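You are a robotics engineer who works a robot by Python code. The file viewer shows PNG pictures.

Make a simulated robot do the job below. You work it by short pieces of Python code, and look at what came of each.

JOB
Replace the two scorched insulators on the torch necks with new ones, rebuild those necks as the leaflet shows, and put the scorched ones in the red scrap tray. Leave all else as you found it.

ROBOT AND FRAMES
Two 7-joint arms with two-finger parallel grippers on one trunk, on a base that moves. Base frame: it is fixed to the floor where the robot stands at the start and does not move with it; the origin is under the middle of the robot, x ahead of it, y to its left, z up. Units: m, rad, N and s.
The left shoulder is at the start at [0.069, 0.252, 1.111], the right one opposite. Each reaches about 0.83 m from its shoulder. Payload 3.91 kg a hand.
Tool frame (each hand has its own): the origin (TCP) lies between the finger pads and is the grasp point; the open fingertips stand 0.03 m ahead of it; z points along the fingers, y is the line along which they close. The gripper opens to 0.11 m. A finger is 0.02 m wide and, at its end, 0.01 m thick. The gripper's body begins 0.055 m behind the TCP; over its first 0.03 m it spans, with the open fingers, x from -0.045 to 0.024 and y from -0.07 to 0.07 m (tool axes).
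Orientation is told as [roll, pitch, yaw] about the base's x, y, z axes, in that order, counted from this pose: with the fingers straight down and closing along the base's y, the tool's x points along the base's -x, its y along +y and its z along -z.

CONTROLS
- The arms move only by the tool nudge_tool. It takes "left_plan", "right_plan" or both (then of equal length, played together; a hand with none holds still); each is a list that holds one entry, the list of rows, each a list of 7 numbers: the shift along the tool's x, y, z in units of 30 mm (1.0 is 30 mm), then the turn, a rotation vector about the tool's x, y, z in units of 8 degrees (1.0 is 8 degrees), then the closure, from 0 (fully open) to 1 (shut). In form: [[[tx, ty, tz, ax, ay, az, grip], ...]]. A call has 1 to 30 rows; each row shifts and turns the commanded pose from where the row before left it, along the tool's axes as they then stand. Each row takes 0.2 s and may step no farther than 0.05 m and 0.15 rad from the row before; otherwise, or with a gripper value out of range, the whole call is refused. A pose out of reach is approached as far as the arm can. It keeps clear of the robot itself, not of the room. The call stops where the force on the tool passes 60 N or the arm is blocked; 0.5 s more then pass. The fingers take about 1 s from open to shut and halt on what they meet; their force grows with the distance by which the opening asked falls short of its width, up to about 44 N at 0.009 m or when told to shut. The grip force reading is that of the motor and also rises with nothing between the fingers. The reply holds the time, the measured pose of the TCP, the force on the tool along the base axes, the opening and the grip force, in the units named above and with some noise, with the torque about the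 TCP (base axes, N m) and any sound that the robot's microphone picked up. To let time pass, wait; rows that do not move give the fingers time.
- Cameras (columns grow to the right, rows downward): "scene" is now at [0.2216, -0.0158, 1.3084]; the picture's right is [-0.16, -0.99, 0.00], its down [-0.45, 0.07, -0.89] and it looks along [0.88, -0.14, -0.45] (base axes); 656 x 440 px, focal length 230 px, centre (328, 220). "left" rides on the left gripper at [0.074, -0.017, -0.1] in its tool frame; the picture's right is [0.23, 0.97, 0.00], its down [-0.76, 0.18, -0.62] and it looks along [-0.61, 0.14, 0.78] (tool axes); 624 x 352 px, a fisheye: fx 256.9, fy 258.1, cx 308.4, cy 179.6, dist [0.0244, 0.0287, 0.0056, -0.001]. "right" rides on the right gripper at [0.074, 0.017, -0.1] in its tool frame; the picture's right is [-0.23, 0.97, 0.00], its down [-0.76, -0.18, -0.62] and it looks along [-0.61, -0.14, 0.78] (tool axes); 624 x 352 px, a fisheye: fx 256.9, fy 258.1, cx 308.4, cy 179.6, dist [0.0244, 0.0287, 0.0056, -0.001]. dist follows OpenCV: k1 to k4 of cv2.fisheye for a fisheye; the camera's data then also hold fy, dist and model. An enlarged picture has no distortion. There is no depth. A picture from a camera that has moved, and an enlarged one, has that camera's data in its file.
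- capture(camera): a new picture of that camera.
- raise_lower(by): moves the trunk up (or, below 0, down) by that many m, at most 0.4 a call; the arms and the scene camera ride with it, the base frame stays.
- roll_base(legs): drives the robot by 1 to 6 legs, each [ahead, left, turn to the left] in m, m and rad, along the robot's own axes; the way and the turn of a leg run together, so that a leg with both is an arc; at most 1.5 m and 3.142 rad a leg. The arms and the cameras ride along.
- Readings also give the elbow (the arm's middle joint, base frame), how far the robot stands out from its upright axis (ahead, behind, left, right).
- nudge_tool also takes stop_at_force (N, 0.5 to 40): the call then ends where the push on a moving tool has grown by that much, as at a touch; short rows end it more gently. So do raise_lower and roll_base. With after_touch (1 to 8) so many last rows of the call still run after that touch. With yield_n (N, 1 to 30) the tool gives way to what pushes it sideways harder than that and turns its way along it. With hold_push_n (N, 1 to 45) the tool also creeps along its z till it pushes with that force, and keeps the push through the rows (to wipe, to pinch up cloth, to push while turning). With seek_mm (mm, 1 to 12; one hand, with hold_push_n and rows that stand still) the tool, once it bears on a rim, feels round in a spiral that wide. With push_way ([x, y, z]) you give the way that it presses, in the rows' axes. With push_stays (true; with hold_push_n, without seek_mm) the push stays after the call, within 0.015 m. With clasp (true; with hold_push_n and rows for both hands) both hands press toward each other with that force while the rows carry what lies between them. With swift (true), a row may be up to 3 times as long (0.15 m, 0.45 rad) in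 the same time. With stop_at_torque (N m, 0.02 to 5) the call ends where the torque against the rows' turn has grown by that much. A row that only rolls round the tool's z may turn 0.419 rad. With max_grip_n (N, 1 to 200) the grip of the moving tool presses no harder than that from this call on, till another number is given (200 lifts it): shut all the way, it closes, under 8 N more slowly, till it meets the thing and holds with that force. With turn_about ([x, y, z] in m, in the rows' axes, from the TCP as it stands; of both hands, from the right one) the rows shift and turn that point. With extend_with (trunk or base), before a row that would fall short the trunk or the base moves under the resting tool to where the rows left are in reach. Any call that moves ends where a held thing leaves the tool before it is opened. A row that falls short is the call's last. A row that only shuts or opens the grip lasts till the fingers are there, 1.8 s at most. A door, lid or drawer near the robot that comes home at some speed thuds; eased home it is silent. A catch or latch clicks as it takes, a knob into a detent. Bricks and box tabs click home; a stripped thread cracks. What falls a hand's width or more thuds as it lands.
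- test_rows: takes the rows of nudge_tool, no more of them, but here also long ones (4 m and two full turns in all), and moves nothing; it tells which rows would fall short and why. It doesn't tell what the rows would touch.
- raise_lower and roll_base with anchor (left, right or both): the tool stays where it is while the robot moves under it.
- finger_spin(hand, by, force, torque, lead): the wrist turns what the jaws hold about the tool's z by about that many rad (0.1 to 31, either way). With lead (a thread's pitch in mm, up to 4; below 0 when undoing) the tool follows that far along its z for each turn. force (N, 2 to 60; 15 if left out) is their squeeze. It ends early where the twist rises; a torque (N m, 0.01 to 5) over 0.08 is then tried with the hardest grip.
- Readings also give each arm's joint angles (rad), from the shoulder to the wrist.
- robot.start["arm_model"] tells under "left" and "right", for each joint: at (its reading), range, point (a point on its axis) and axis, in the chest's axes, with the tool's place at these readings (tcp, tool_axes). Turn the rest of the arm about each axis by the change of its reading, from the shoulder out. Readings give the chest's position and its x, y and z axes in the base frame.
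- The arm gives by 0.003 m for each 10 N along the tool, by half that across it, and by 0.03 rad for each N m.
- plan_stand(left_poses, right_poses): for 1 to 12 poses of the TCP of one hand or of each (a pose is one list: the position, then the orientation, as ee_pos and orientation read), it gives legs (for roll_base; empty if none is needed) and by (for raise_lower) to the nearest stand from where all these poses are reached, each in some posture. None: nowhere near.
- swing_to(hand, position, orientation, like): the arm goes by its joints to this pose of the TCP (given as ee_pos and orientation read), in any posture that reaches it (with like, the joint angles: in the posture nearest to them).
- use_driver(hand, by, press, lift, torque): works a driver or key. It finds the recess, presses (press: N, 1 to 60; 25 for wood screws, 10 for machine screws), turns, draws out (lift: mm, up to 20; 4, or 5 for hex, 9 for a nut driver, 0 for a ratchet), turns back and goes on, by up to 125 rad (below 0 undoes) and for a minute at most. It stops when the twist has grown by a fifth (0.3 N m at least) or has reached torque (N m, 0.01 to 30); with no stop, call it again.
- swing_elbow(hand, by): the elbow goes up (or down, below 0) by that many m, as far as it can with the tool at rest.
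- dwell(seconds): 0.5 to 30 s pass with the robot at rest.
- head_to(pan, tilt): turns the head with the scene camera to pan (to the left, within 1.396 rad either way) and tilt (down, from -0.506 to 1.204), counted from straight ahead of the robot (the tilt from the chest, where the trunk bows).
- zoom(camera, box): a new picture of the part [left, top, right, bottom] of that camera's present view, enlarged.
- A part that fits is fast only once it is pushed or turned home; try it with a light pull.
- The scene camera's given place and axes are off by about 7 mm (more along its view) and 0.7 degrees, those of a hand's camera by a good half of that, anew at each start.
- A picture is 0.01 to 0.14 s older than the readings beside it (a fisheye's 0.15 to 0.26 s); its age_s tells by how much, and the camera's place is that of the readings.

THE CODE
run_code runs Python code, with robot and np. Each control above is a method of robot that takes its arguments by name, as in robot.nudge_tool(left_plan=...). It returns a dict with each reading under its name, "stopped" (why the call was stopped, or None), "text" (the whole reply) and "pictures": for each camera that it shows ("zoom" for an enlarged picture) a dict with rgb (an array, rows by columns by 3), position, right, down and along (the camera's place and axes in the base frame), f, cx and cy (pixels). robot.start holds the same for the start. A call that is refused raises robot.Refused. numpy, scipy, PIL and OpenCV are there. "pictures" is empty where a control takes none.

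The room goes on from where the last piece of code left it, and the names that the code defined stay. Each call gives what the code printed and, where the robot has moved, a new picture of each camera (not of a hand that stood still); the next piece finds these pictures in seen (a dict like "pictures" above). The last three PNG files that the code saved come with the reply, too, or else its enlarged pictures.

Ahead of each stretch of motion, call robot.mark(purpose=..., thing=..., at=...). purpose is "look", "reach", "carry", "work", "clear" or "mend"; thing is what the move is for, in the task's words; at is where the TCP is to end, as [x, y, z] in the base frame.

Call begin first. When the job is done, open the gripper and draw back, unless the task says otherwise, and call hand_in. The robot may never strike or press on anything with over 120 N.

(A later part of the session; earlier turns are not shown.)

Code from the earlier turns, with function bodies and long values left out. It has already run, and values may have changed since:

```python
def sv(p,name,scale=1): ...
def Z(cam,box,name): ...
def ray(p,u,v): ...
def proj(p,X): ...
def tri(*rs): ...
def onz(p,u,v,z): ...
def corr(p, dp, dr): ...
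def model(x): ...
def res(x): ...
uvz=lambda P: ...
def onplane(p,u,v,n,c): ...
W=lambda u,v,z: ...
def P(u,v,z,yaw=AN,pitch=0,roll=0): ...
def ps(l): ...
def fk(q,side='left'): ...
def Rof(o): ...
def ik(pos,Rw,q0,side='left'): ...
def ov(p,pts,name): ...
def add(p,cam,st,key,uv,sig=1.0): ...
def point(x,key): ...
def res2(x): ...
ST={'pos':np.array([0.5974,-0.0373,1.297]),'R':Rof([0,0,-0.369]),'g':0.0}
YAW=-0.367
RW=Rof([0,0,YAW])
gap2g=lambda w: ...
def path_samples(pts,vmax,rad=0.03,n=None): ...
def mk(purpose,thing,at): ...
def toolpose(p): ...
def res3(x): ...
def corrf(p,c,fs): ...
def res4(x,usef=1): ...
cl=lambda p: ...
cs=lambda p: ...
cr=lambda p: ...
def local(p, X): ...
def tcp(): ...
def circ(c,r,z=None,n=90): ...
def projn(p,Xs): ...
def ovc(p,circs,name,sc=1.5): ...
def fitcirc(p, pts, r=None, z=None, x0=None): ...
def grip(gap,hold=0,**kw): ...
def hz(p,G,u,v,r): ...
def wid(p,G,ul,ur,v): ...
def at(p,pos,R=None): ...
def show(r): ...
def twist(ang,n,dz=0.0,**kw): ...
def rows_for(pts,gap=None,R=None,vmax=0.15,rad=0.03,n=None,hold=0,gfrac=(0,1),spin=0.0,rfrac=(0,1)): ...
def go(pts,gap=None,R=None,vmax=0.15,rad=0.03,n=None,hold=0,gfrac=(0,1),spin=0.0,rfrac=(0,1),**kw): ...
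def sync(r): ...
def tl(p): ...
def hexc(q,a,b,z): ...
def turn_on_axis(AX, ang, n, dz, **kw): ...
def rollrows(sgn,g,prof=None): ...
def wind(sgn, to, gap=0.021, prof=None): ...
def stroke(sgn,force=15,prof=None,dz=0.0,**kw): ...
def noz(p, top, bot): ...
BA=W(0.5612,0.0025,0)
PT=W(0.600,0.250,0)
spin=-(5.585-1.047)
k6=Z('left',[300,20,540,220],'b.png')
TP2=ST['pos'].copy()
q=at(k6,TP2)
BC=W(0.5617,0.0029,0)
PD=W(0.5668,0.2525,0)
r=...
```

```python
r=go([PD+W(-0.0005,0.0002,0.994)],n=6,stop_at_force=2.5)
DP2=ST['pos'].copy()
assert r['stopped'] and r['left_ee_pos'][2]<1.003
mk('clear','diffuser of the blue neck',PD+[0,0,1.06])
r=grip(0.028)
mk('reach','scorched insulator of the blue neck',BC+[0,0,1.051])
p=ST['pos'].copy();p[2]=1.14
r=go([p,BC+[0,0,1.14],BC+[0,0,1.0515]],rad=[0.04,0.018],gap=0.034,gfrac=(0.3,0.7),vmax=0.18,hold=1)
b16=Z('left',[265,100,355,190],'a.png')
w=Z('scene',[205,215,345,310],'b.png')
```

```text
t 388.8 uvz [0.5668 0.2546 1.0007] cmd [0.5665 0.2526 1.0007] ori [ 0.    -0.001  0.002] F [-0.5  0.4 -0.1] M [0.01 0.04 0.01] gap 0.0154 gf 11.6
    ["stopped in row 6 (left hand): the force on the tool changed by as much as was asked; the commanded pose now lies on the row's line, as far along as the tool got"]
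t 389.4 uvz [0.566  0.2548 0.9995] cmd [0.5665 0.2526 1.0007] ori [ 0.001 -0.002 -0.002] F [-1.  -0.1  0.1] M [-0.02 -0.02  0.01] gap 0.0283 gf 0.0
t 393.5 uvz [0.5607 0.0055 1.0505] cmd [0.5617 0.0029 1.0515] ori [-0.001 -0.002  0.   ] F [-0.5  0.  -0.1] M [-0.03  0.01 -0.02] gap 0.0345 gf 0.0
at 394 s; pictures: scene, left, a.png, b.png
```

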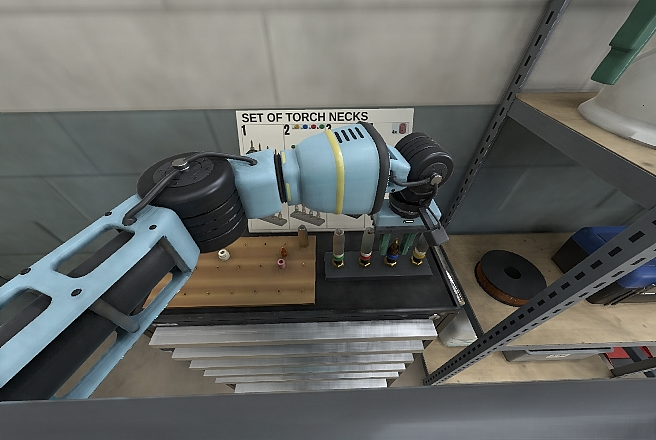

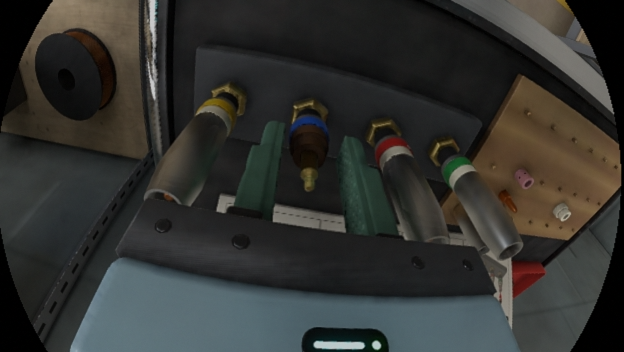

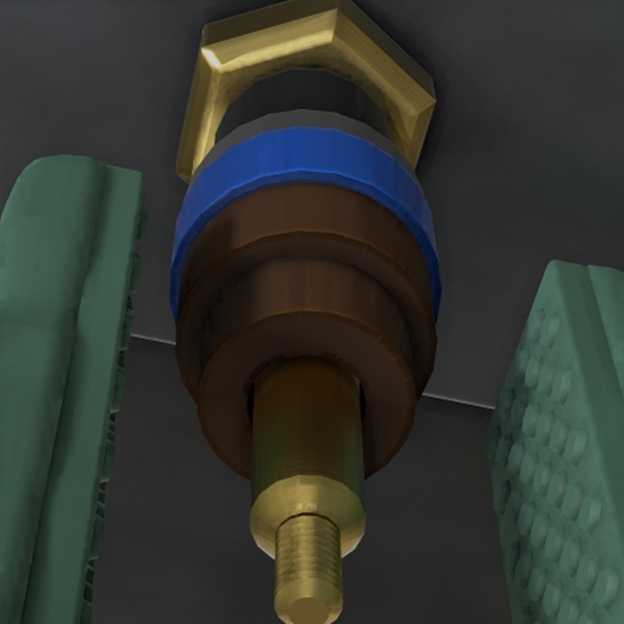

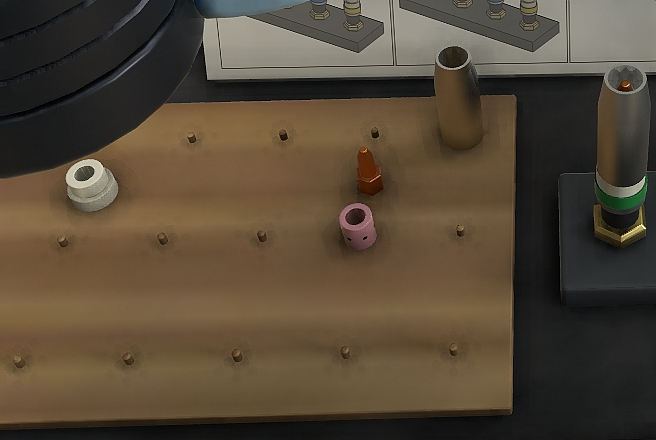

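```python
BC=W(0.5615,0.0014,0)
r=go([BC+[0,0,1.0515]],gap=0.029,n=2,max_grip_n=15)
r=grip(0.0)
b17=Z('left',[265,100,355,190],'a.png')
TR2=W(0.765,0.470,0)
mk('carry','scorched insulator of the blue neck',TR2+[0,0,0.995])
r=go([BC+[0,0,1.085]],n=5)
b18=Z('left',[265,100,355,190],'b.png')
pts=[BC+[0,0,1.145],W(0.575,0.17,1.145),W(0.60,0.47,1.11),TR2+[0,0,1.07],TR2+[0,0,1.008]]
kw=dict(rad=[0.02,0.08,0.11,0.035],vmax=0.2)
rows,_,_,_=rows_for(pts,**kw);print(len(rows),np.linalg.norm(np.array(rows)[:,:3],axis=1).max()*0.03)
print(robot.test_rows(left_plan=[rows+[[0,0,0.5,0,0,0,1]]])['text'])
S,_=path_samples([ST['pos']]+pts,0.2,kw['rad']);print(np.array([uvz(s_) for s_ in S]).round(3).tolist())
```

```text
t 394.3 uvz [0.559  0.0041 1.0512] cmd [0.5615 0.0014 1.0515] ori [-0.001 -0.002  0.   ] F [-0.4 -0.3  0.3] M [ 0.02  0.04 -0.03] gap 0.0312 gf 0.1
t 395.4 uvz [0.5591 0.0038 1.0512] cmd [0.5615 0.0014 1.0515] ori [-0.001 -0.002  0.   ] F [ 0.7 -0.4  0.7] M [-0.01 -0.   -0.03] gap 0.0223 gf 12.0
t 396.7 uvz [0.5582 0.0034 1.0848] cmd [0.5615 0.0014 1.085 ] ori [-0.001 -0.002  0.   ] F [-0.1 -0.1  0.2] M [-0.02 -0.04 -0.02] gap 0.0219 gf 12.2
27 0.03967873110559032
every row is in reach
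[[0.562, 0.001, 1.088], [0.562, 0.001, 1.096], [0.562, 0.001, 1.11], [0.562, 0.002, 1.127], [0.562, 0.014, 1.144], [0.564, 0.039, 1.145], [0.567, 0.068, 1.145], [0.569, 0.1, 1.145], [0.572, 0.134, 1.144], [0.575, 0.17, 1.143], [0.578, 0.207, 1.14], [0.581, 0.246, 1.136], [0.585, 0.285, 1.132], [0.588, 0.324, 1.127], [0.591, 0.363, 1.122], [0.598, 0.401, 1.117], [0.613, 0.435, 1.11], [0.638, 0.459, 1.102], [0.669, 0.469, 1.093], [0.7, 0.47, 1.086], [0.728, 0.47, 1.079], [0.751, 0.47, 1.069], [0.763, 0.47, 1.05], [0.765, 0.47, 1.032], [0.765, 0.47, 1.019], [0.765, 0.47, 1.011], [0.765, 0.47, 1.008]]
at 397 s; pictures: scene, left, a.png, b.png
```

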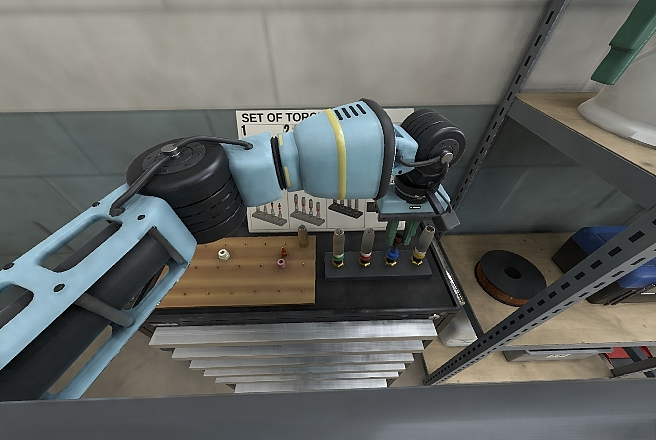

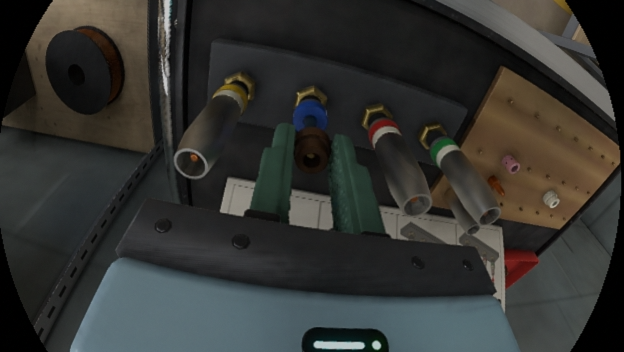

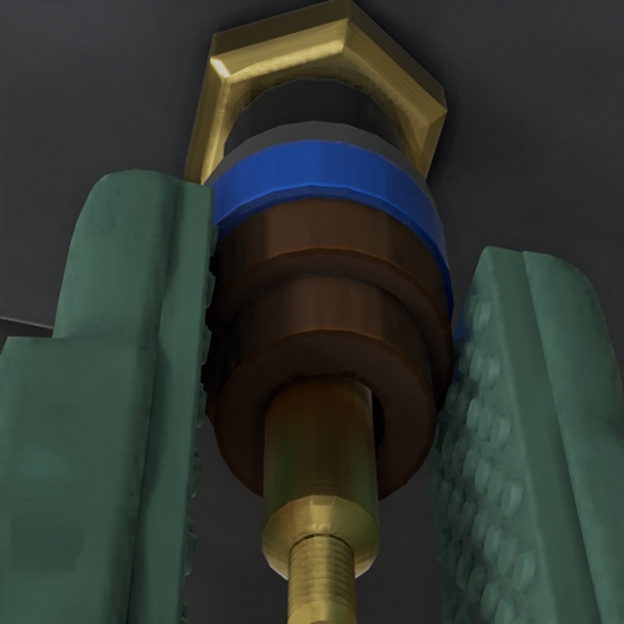

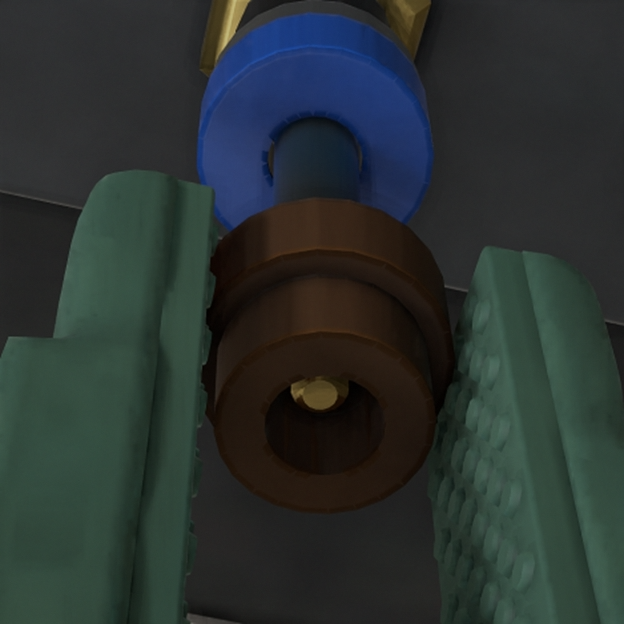

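```python
w=Z('scene',[180,175,260,230],'b.png')
pts[-1]=TR2+[0,0,1.018]
r=go(pts,**kw);print(r['left_joint angles'],r['left_elbow'])
```

```text
t 402.4 uvz [0.7653 0.4714 1.017 ] cmd [0.765 0.47  1.018] ori [-0.001 -0.002  0.   ] F [ 0.2 -0.2 -0.5] M [ 0.01  0.   -0.06] gap 0.0219 gf 12.4
[1.693, 0.517, -1.506, 0.843, -1.642, 1.538, -2.812] [0.6263, 0.3416, 1.2188]
at 402 s; pictures: scene, left, b.png
```

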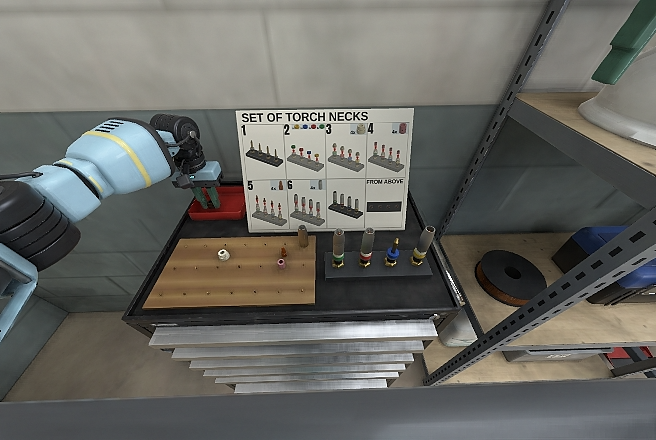

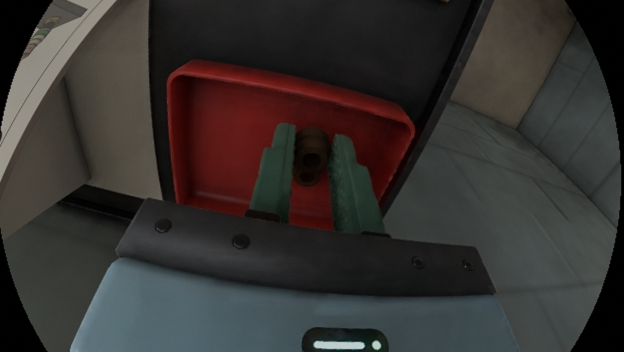

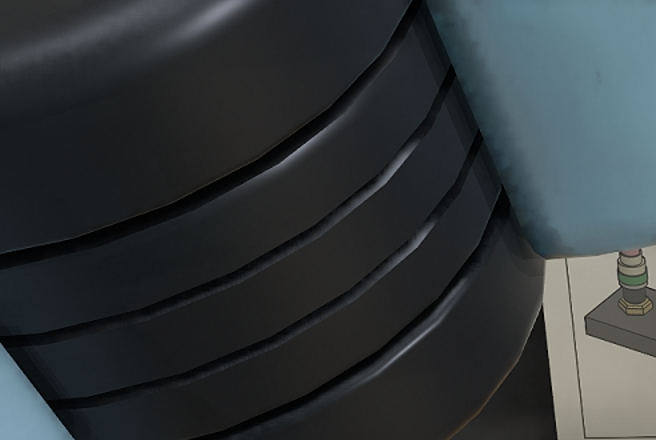

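```python
p=seen['left'];X=onz(tl(p),306,176,1.017-0.9785);print('first one in tool',X)
assert X[0]<-0.028
r=go([TR2+[0,0,0.988]],n=7,stop_at_force=2.5)
b19=Z('left',[230,60,400,230],'a.png')
w=Z('scene',[195,232,255,277],'b.png')
```

```text
first one in tool [-0.0317  0.0036  0.0385]
t 404.4 uvz [0.7628 0.4706 0.9949] cmd [0.765  0.47   0.9949] ori [-0.001 -0.002  0.   ] F [-0.2 -0.2  0.5] M [-0.    0.01 -0.01] gap 0.0219 gf 12.5
    ["stopped in row 7 (left hand): the force on the tool changed by as much as was asked; the commanded pose now lies on the row's line, as far along as the tool got"]
at 404 s; pictures: scene, left, a.png, b.png
```

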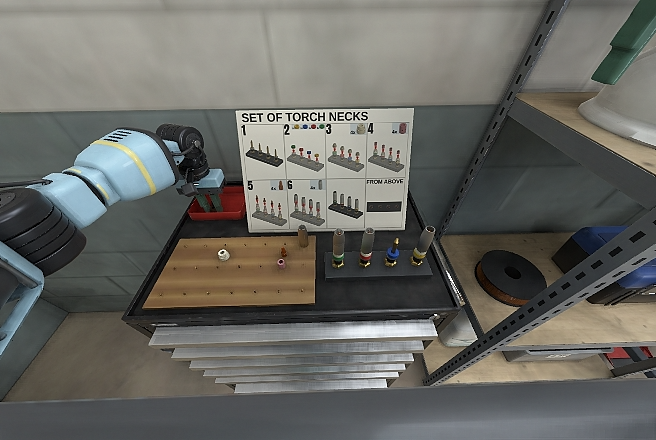

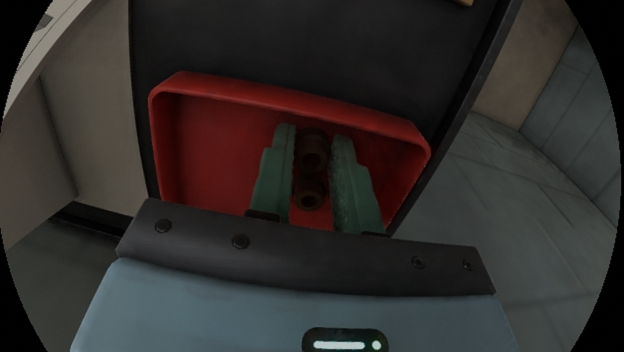

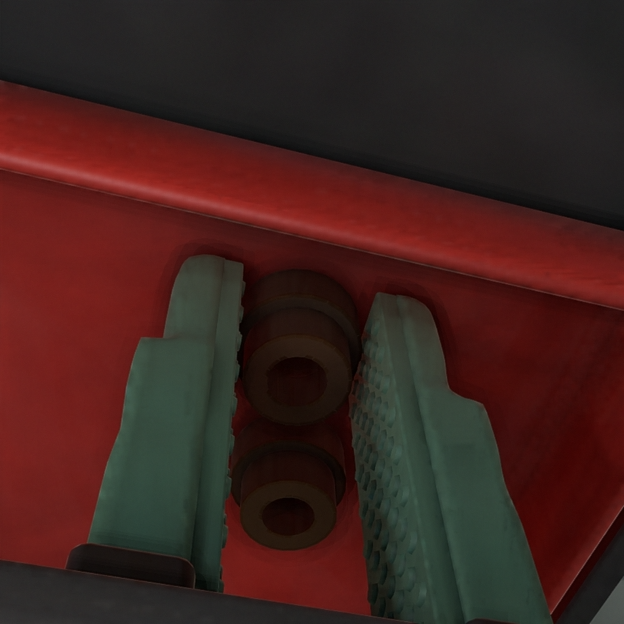

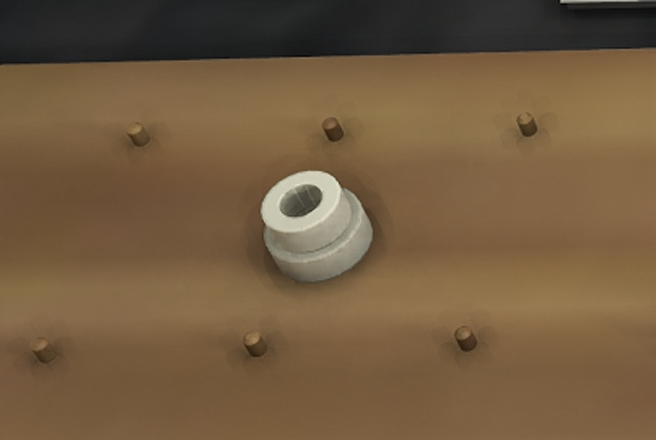

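```python
mk('clear','scorched insulator of the blue neck',TR2+[0,0,1.06])
r=grip(0.035)
TB=W(0.6000,0.3960,0.9992)
mk('reach','second new insulator',TB)
r=go([TR2+[0,0,1.07],W(0.64,0.47,1.07),TB+[0,0,0.06],TB+[0,0,0.028]],rad=[0.035,0.05,0.03],vmax=0.18,hold=2)
b20=Z('left',[265,80,355,170],'a.png')
```

```text
t 404.9 uvz [0.7627 0.4705 0.9949] cmd [0.765  0.47   0.9949] ori [-0.001 -0.002  0.   ] F [ 0.7 -0.1  0.1] M [ 0.02 -0.    0.01] gap 0.0355 gf 0.1
t 407.8 uvz [0.5996 0.3976 1.0269] cmd [0.6    0.396  1.0272] ori [-0.001 -0.002  0.   ] F [-0.1  0.1  0.7] M [-0.03  0.02 -0.04] gap 0.0355 gf 0.1
at 408 s; pictures: scene, left, a.png
```

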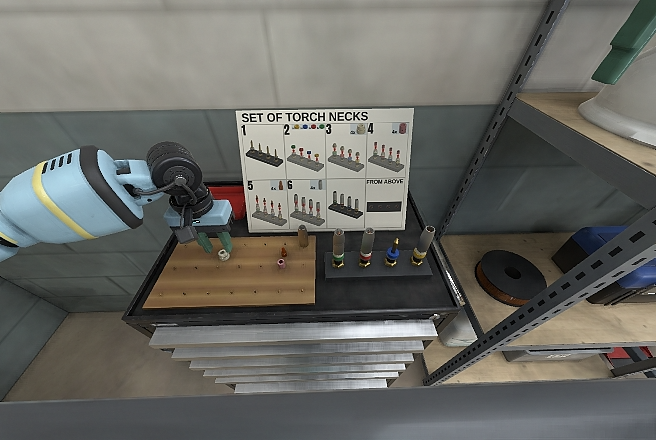

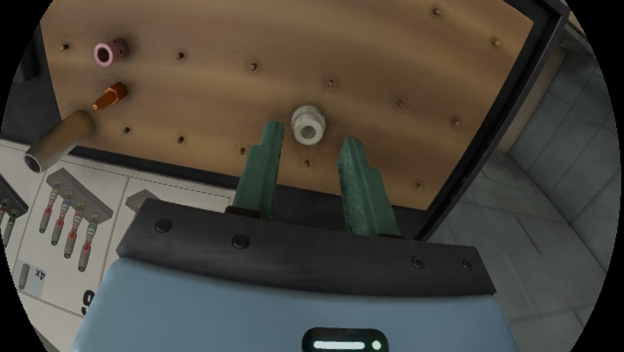

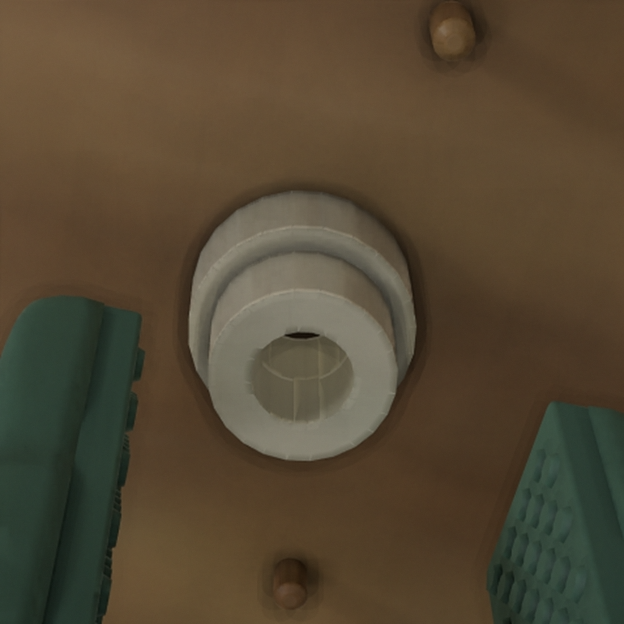

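```python
c,rr,e=fitcirc(tl(b20),[(208,375),(398,375),(303,289),(303,461)],z=0.0435,x0=[0,0,0]);print(c,rr,e)
dl=ST['R']@np.r_[c[:2]-[-0.0018,0.0005],0];print(uvz(dl))
T=ST['pos']+np.clip(dl,-0.004,0.004);T[2]=0.9992
mk('reach','second new insulator',T)
r=go([T],gap=0.031,vmax=0.08,max_grip_n=15)
r=grip(0.0,hold=1)
b21=Z('left',[265,100,355,190],'a.png')
```

```text
[-0.0008 -0.0017  0.0435] 0.009309607633751982 5.3211055984004815e-05
[-0.001  -0.0022 -0.    ]
t 409.3 uvz [0.5982 0.3967 0.9999] cmd [0.599  0.3938 0.9992] ori [ 0.001 -0.002  0.   ] F [ 0.4 -0.6 -0.5] M [0.02 0.01 0.01] gap 0.0313 gf 0.1
t 410.7 uvz [0.5981 0.3966 0.9999] cmd [0.599  0.3938 0.9992] ori [ 0.001 -0.002  0.   ] F [ 0.4 -0.  -0.1] M [ 0.03 -0.04 -0.01] gap 0.0219 gf 12.2
at 411 s; pictures: scene, left, a.png
```

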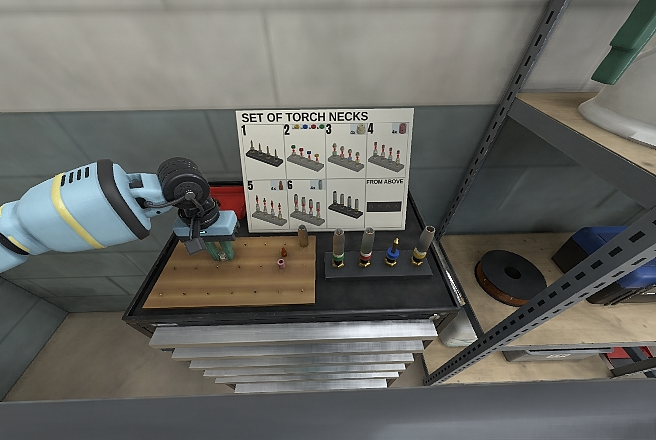

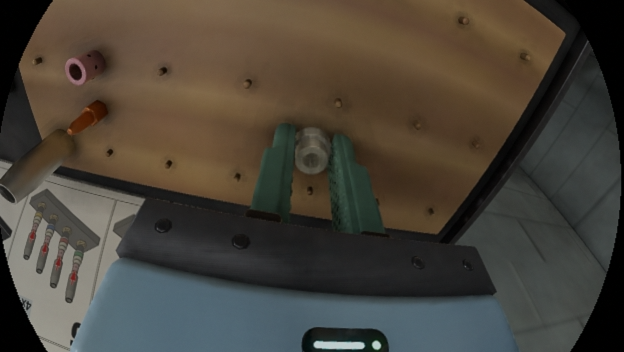

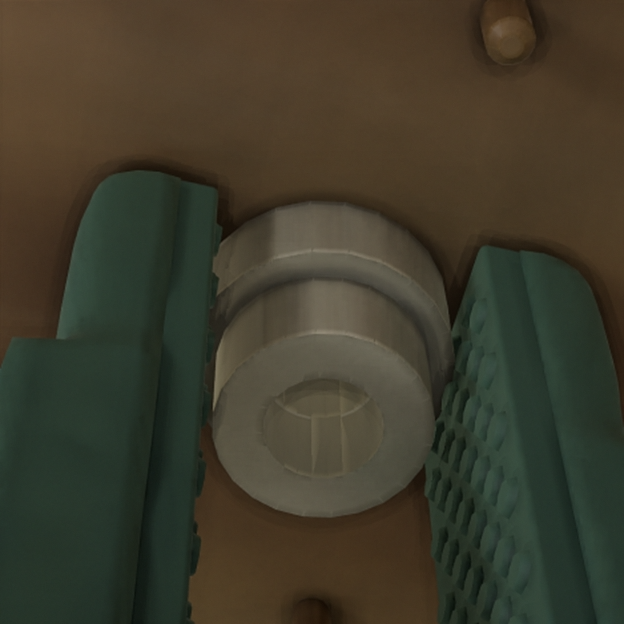

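```python
BC=W(0.5613,0.0012,0)
mk('carry','second new insulator',BC+[0,0,1.051])
p=ST['pos'].copy();p[2]=1.145
r=go([p,BC+[0,0,1.145],BC+[0,0,1.100]],rad=[0.11,0.018],vmax=0.19,hold=2)
b22=Z('left',[265,85,355,175],'a.png')
```

```text
t 415.6 uvz [0.56   0.0007 1.1001] cmd [0.5613 0.0012 1.1   ] ori [ 0.001 -0.002  0.   ] F [0.8 0.1 0.3] M [0.02 0.02 0.02] gap 0.0219 gf 12.7
at 416 s; pictures: scene, left, a.png
```

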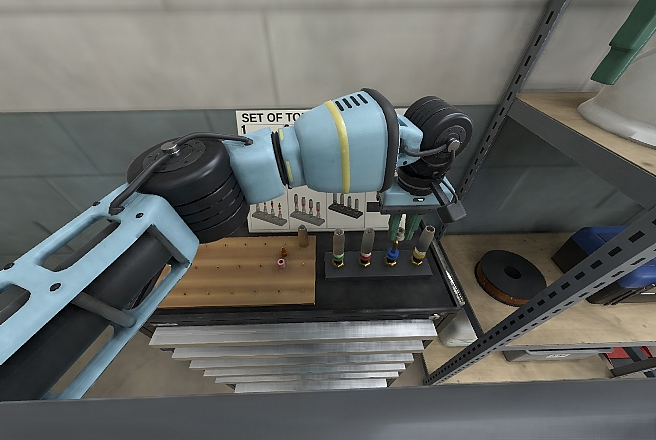

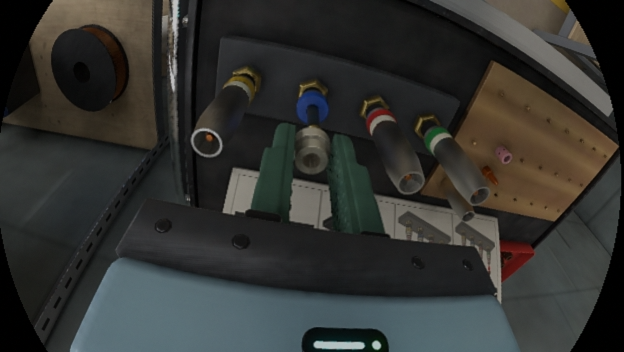

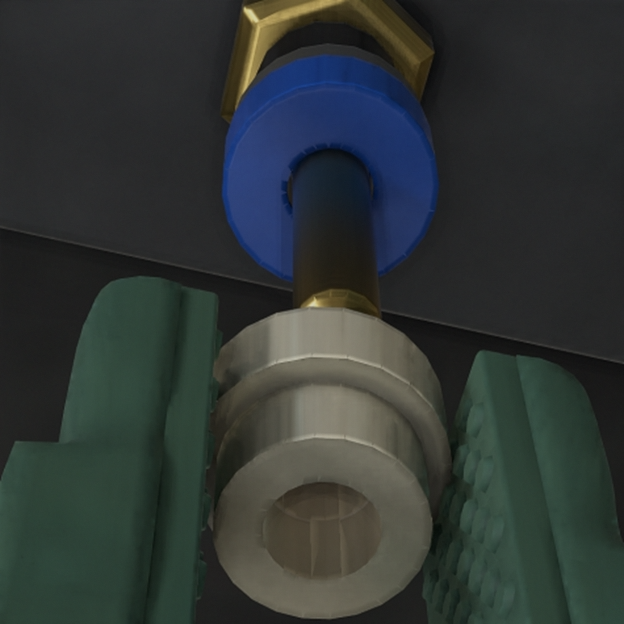

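```python
ci,ri,e=fitcirc(tl(b22),[(213,525),(432,527),(322,436),(322,619)],z=0.0160,x0=[0,0,0]);print('ins',ci,ri,e)
c,rr,e=fitcirc(tl(b22),[(222,182),(438,186),(330,83),(256,260),(405,260)],z=0.0838,x0=[0,0,0]);print('ring',c,rr,e)
print('when coaxial (b18)',fitcirc(tl(b18),[(215,422),(435,422),(325,332),(325,513)],z=0.016,x0=[0,0,0]),fitcirc(tl(b18),[(197,155),(433,160),(315,47),(222,222),(410,222)],z=1.0848-1.0162,x0=[0,0,0]))
dl=ST['R']@np.r_[(c-ci)[:2],0];print(uvz(dl))
BC=BC+np.clip(dl,-0.003,0.003)*0.8;print(uvz(BC))
r=go([BC+[0,0,1.096],BC+[0,0,1.044]],rad=0.003,n=10,stop_at_force=7)
if r['stopped']: ST['pos']=BC+[0,0,r['left_ee_pos'][2]]
b23=Z('left',[265,100,355,190],'a.png')
```

```text
ins [-0.0034  0.0005  0.016 ] 0.009386545427547969 5.524269905150467e-05
ring [-0.0018  0.002   0.0838] 0.012514955714511639 9.073827411083119e-05
when coaxial (b18) (array([-0.0032,  0.0006,  0.016 ]), np.float64(0.009236906202303285), np.float64(2.3483586900305622e-05)) (array([-0.0045,  0.0007,  0.0686]), np.float64(0.012811826614658116), np.float64(7.948307373493134e-05))
[-0.0016  0.0015 -0.    ]
[ 0.56    0.0024 -0.    ]
t 418.7 uvz [0.5575 0.0041 1.0502] cmd [0.5575 0.0041 1.0502] ori [ 0.001 -0.004  0.   ] F [ 0.3 -0.5 -0.4] M [-0.03 -0.01  0.01] gap 0.0212 gf 12.0
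    ["stopped in row 10 (left hand): the force on the tool changed by as much as was asked; the commanded pose now lies on the row's line, as far along as the tool got"]
at 419 s; pictures: scene, left, a.png
```

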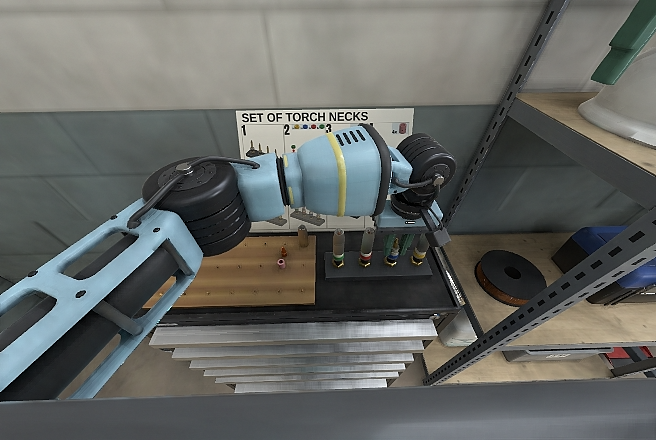

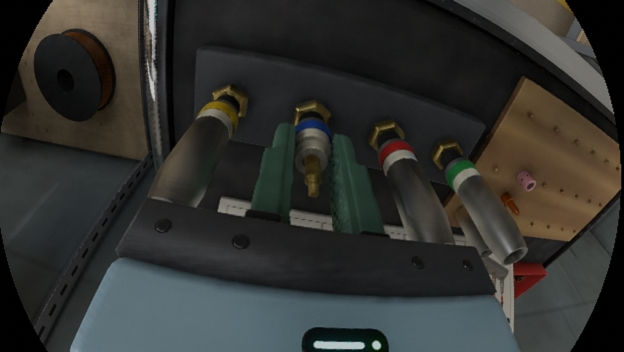

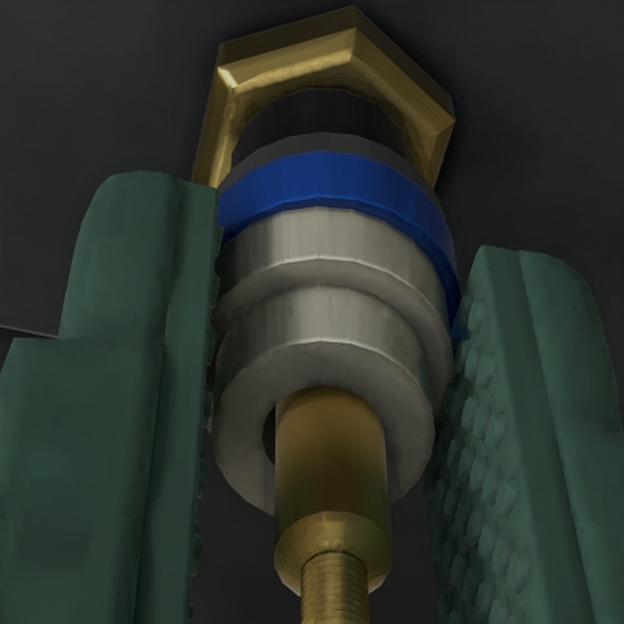

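```python
mk('clear','second new insulator',BC+[0,0,1.14])
r=grip(0.032)
T=DP2+W(0,0.0005,-0.001)
mk('reach','diffuser of the blue neck',T)
p=T.copy();p[2]=1.14
r=go([BC+[0,0,1.14],p,T+[0,0,0.026]],rad=[0.018,0.05],gap=0.028,gfrac=(0.3,0.7),vmax=0.18,hold=1)
b24=Z('left',[265,80,355,170],'a.png')
w=Z('scene',[362,215,432,280],'b.png')
```

```text
t 419.3 uvz [0.5573 0.0039 1.0504] cmd [0.56   0.0024 1.0502] ori [ 0.001 -0.004  0.   ] F [-0.1  0.6  0.7] M [-0.01  0.02 -0.03] gap 0.0325 gf 0.1
t 423.2 uvz [0.5658 0.2549 1.0264] cmd [0.5665 0.2531 1.0257] ori [-0.003 -0.001  0.   ] F [-0.5  0.5  0.9] M [-0.04 -0.04  0.03] gap 0.0283 gf 0.0
at 423 s; pictures: scene, left, a.png, b.png
```

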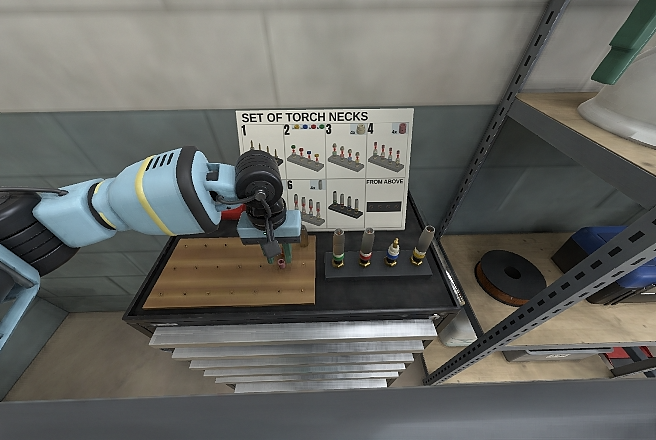

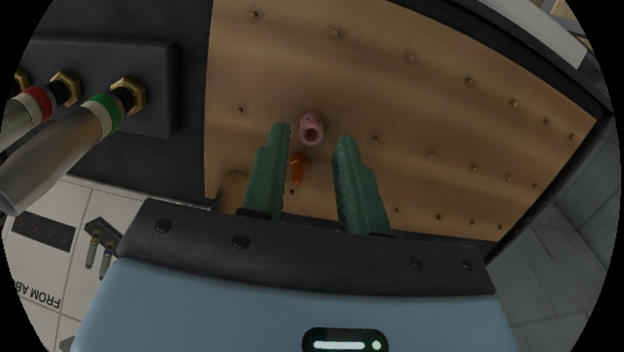

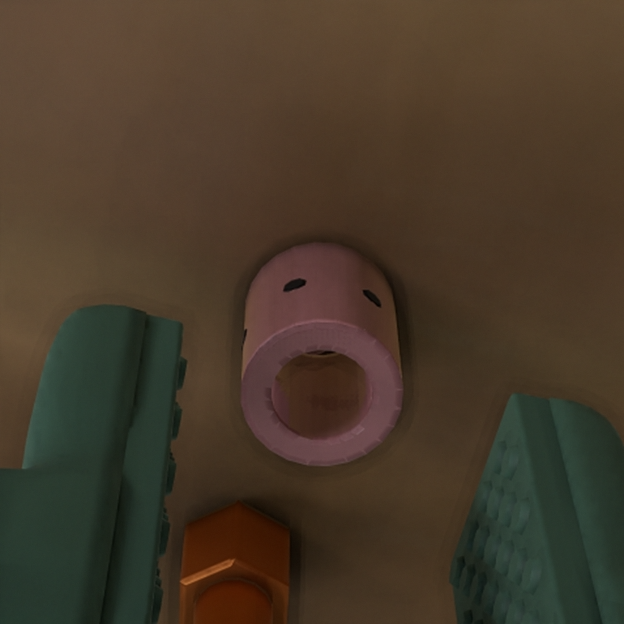

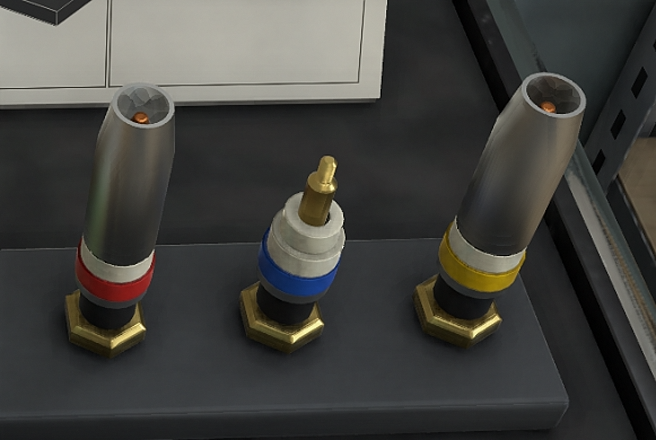

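```python
c,rr,e=fitcirc(tl(b24),[(241,393),(403,393),(322,319),(322,466)],z=0.0425,x0=[0,0,0]);print(c,rr,e)
dl=ST['R']@np.r_[c[:2]-[-0.0018,0.0005],0];print(uvz(dl))
T=ST['pos']+np.clip(dl,-0.003,0.003);T[2]=0.9995
mk('reach','diffuser of the blue neck',T)
r=go([T],gap=0.024,vmax=0.08,max_grip_n=15)
r=grip(0.0)
b25=Z('left',[265,100,355,190],'b.png')
assert 0.012<r['left_finger_gap']<0.018
BC=W(0.5612,0.0022,0)
mk('carry','diffuser of the blue neck',BC+[0,0,1.068])
p=ST['pos'].copy();p[2]=1.145
r=go([p,BC+[0,0,1.145],BC+[0,0,1.100]],rad=[0.045,0.018],vmax=0.18,hold=2)
b26=Z('left',[265,85,355,175],'a.png')
```

```text
[-0.0016  0.0004  0.0425] 0.007978757211228892 8.378444466850161e-05
[-0.0002 -0.0001 -0.    ]
t 424.3 uvz [0.5639 0.2531 1.0002] cmd [0.5663 0.253  0.9995] ori [-0.002 -0.001  0.   ] F [ 0.  -0.4  1. ] M [-0.    0.03  0.01] gap 0.0283 gf 0.2
t 425.4 uvz [0.5639 0.2531 1.0001] cmd [0.5663 0.253  0.9995] ori [-0.001  0.     0.001] F [-0.7 -0.2 -1.1] M [ 0.01 -0.06  0.01] gap 0.0156 gf 12.9
t 429.5 uvz [0.5579 0.005  1.1015] cmd [0.5612 0.0022 1.1   ] ori [-0.001  0.     0.001] F [ 0.   0.  -0.8] M [-0.   -0.05  0.01] gap 0.0156 gf 12.1
at 430 s; pictures: scene, left, b.png, a.png
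```

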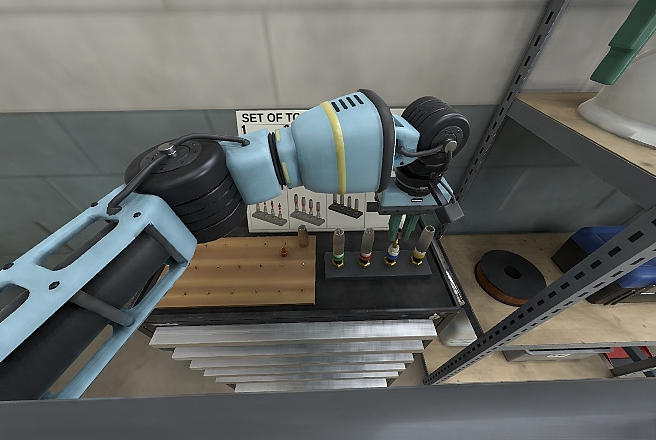

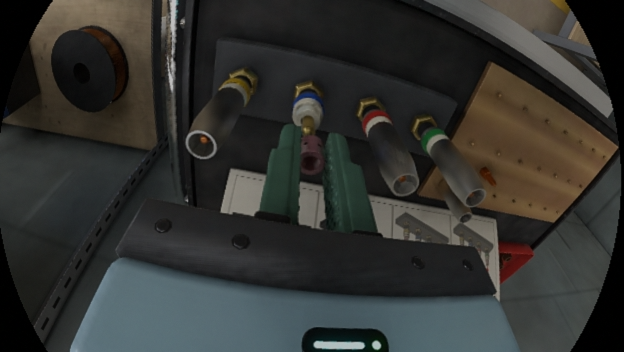

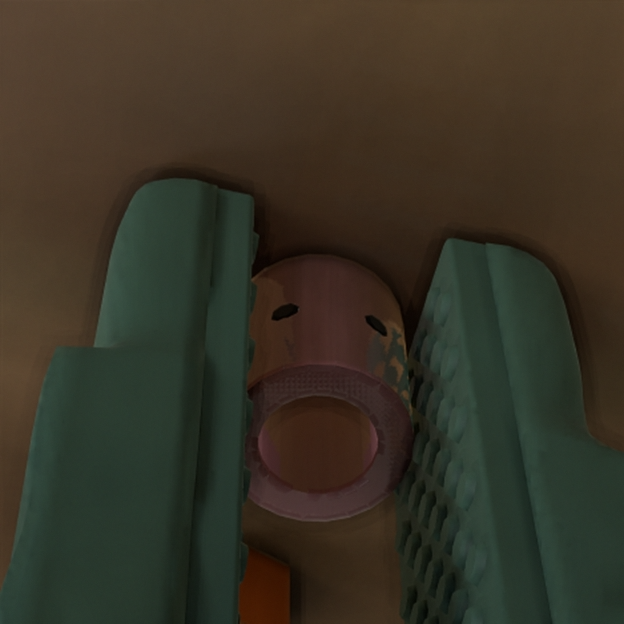

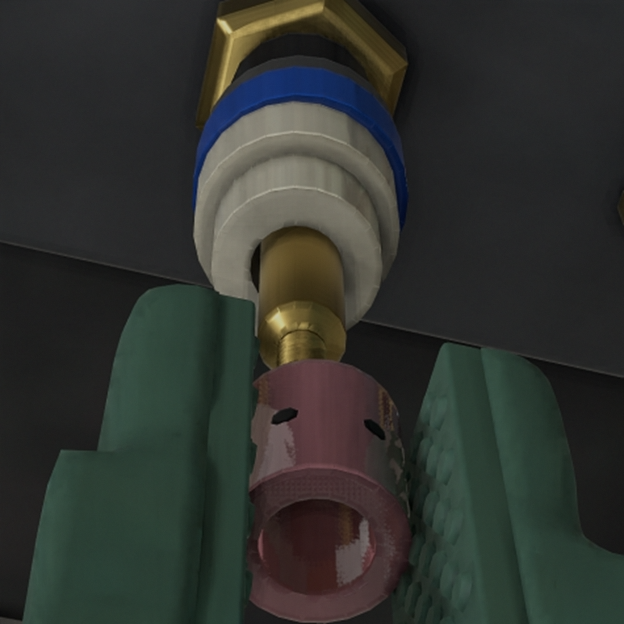

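```python
cd,rd,e=fitcirc(tl(b26),[(258,547),(376,547),(317,499),(317,594)],z=0.0162,x0=[0,0,0]);print('dif',cd,rd,e)
c,rr,e=fitcirc(tl(b26),[(258,343),(347,345),(303,301)],z=0.0505,x0=[0,0,0]);print('shoulder',c,rr)
print('ins top',fitcirc(tl(b26),[(212,258),(382,262),(297,186),(228,212),(365,214)],z=1.101-1.0338,x0=[0,0,0]))
dl=ST['R']@np.r_[(c-cd)[:2],0];print(uvz(dl))
BC=BC+np.clip(dl,-0.003,0.003);print(uvz(BC))
r=go([BC+[0,0,1.095],BC+[0,0,1.061]],rad=0.003,n=9,stop_at_force=7)
if r['stopped']: ST['pos']=BC+[0,0,r['left_ee_pos'][2]]
b27=Z('left',[265,100,355,190],'a.png')
```

```text
dif [-0.0053  0.0005  0.0162] 0.00503114359321781 4.548519171985923e-05
shoulder [-0.0043 -0.0009  0.0505] 0.0045233496197222165
ins top (array([-0.0042, -0.0015,  0.0672]), np.float64(0.00933543196960556), np.float64(0.0002457448970919155))
[-0.001  -0.0014 -0.    ]
[ 0.5602  0.0008 -0.    ]
t 431.4 uvz [0.5582 0.0022 1.0836] cmd [0.5582 0.0022 1.0836] ori [-0.001  0.001  0.001] F [-2.4  1.3  0.5] M [0.02 0.03 0.01] gap 0.0156 gf 11.9
    ["stopped in row 6 (left hand): the force on the tool changed by as much as was asked; the commanded pose now lies on the row's line, as far along as the tool got"]
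at 431 s; pictures: scene, left, a.png
```

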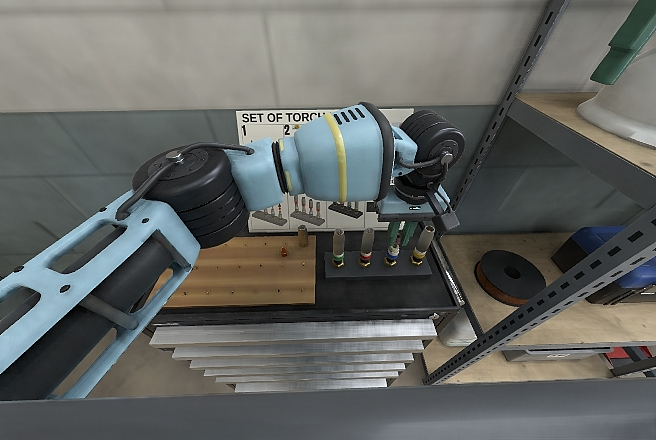

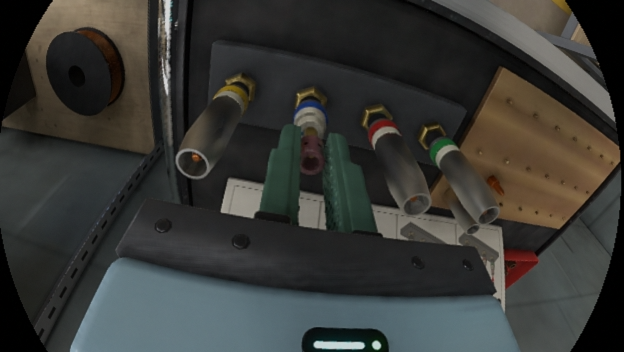

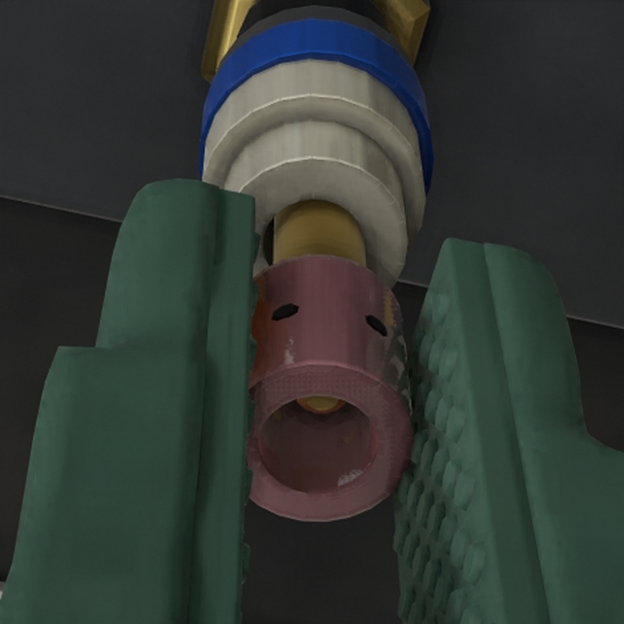

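```python
BC=BC+W(-0.0012,0.0005,0)
r=go([BC+[0,0,1.0832],BC+[0,0,1.061]],rad=0.001,n=8,stop_at_force=7)
if r['stopped']: ST['pos']=BC+[0,0,r['left_ee_pos'][2]]
b28=Z('left',[265,100,355,190],'a.png')
```

```text
t 433.4 uvz [0.5567 0.0043 1.0683] cmd [0.5567 0.0043 1.0683] ori [-0.001  0.     0.001] F [0.4 0.  0.8] M [ 0.    0.   -0.02] gap 0.0156 gf 12.1
    ["stopped in row 8 (left hand): the force on the tool changed by as much as was asked; the commanded pose now lies on the row's line, as far along as the tool got"]
at 433 s; pictures: scene, left, a.png
```

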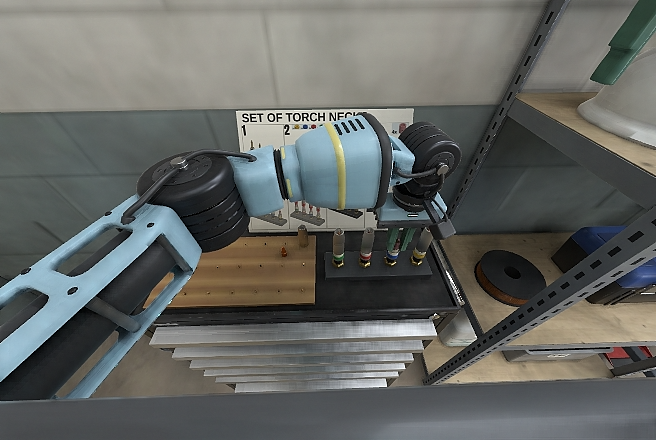

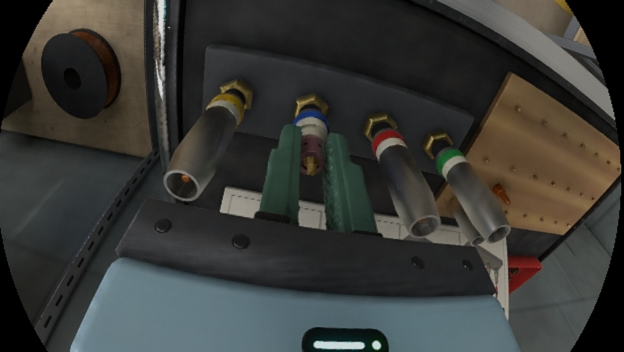

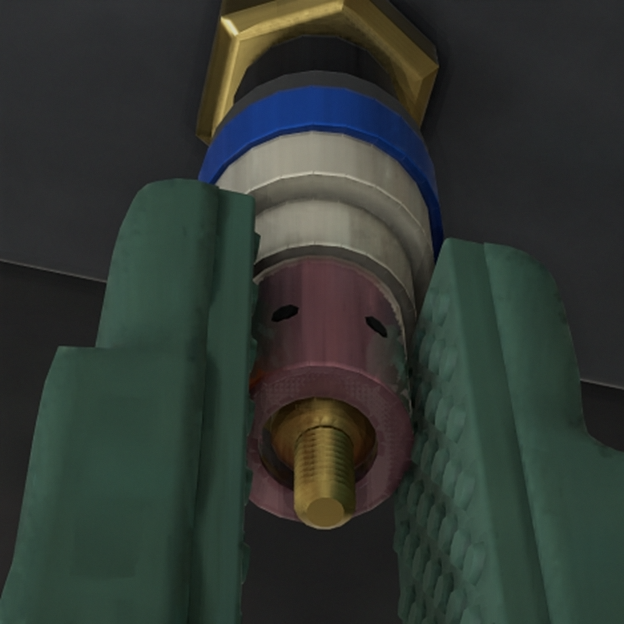

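```python
mk('clear','diffuser of the blue neck',BC+[0,0,1.14])
r=grip(0.026)
T=W(0.600,0.2502,0.9992)
mk('reach','contact tip of the blue neck',T)
p=T.copy();p[2]=1.14
r=go([BC+[0,0,1.14],p,T+[0,0,0.036]],rad=[0.018,0.05],vmax=0.18,hold=1)
b29=Z('left',[265,85,355,175],'a.png')
w=Z('scene',[362,215,432,280],'b.png')
```

```text
t 433.9 uvz [0.5566 0.0043 1.0683] cmd [0.559  0.0013 1.0683] ori [-0.002 -0.001 -0.002] F [-0.1  0.3 -0.7] M [0.05 0.02 0.  ] gap 0.0263 gf 0.1
t 437.7 uvz [0.5973 0.2506 1.0354] cmd [0.6    0.2502 1.0352] ori [-0.002  0.     0.   ] F [-0.1  0.8 -0.2] M [ 0.02 -0.   -0.03] gap 0.0263 gf 0.0
at 438 s; pictures: scene, left, a.png, b.png
```

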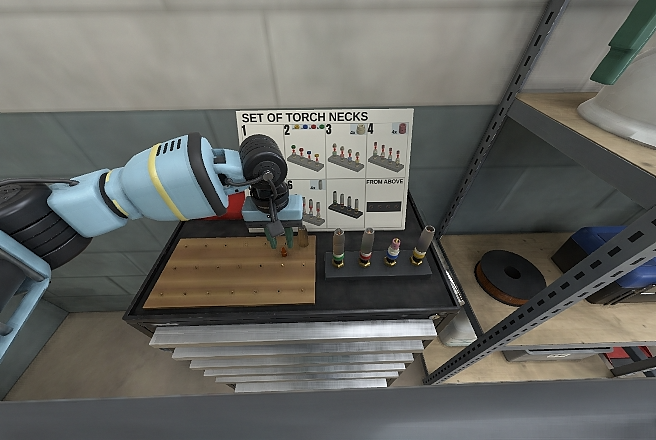

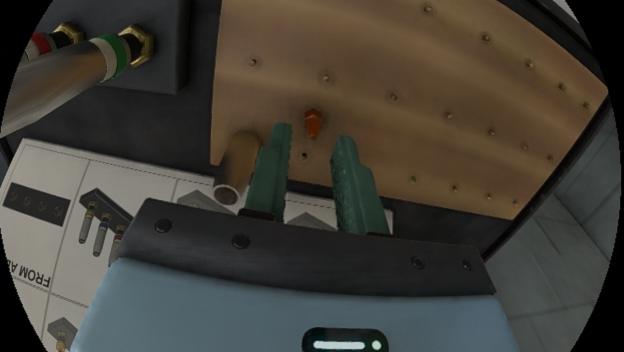

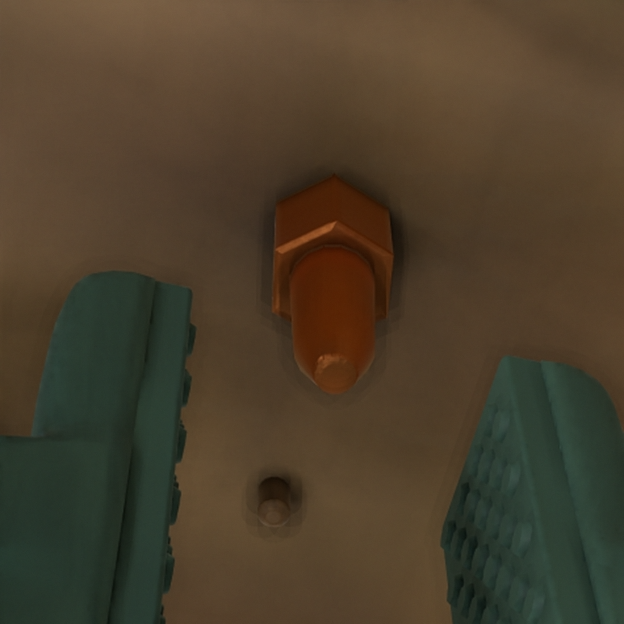

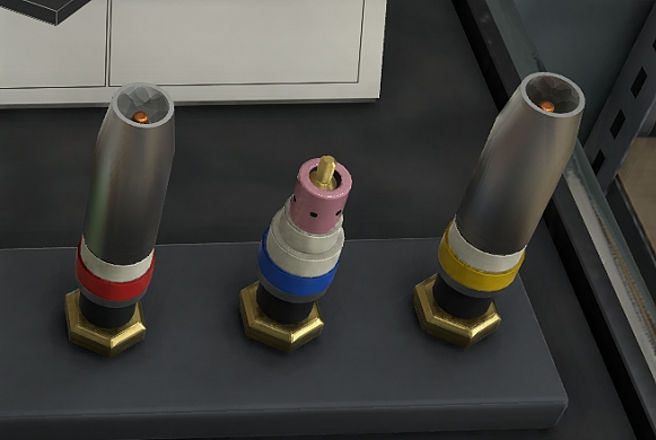

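```python
c=onz(tl(b29),335,374,0.0379);print(c)
dl=ST['R']@np.r_[c[:2]-[-0.0005,0.0005],0];print(uvz(dl))
T=ST['pos']+np.clip(dl,-0.003,0.003);T[2]=0.9990
mk('reach','contact tip of the blue neck',T)
r=go([T],gap=0.021,vmax=0.08,max_grip_n=20)
r=grip(0.0,hold=1);ZG=r['left_ee_pos'][2]
b30=Z('left',[265,100,355,190],'a.png')
```

```text
[-0.0003  0.0012  0.0379]
[-0.0002  0.0007  0.    ]
t 439.1 uvz [0.5985 0.2512 0.9992] cmd [0.5998 0.2509 0.999 ] ori [ 0.     0.003 -0.001] F [-0.2  0.   0.1] M [-0.03 -0.03  0.  ] gap 0.0212 gf 0.1
t 440.3 uvz [0.5977 0.2511 0.9998] cmd [0.5998 0.2509 0.999 ] ori [ 0.     0.003 -0.001] F [0.6 0.  0.7] M [-0.01 -0.   -0.03] gap 0.0125 gf 17.4
at 440 s; pictures: scene, left, a.png
```

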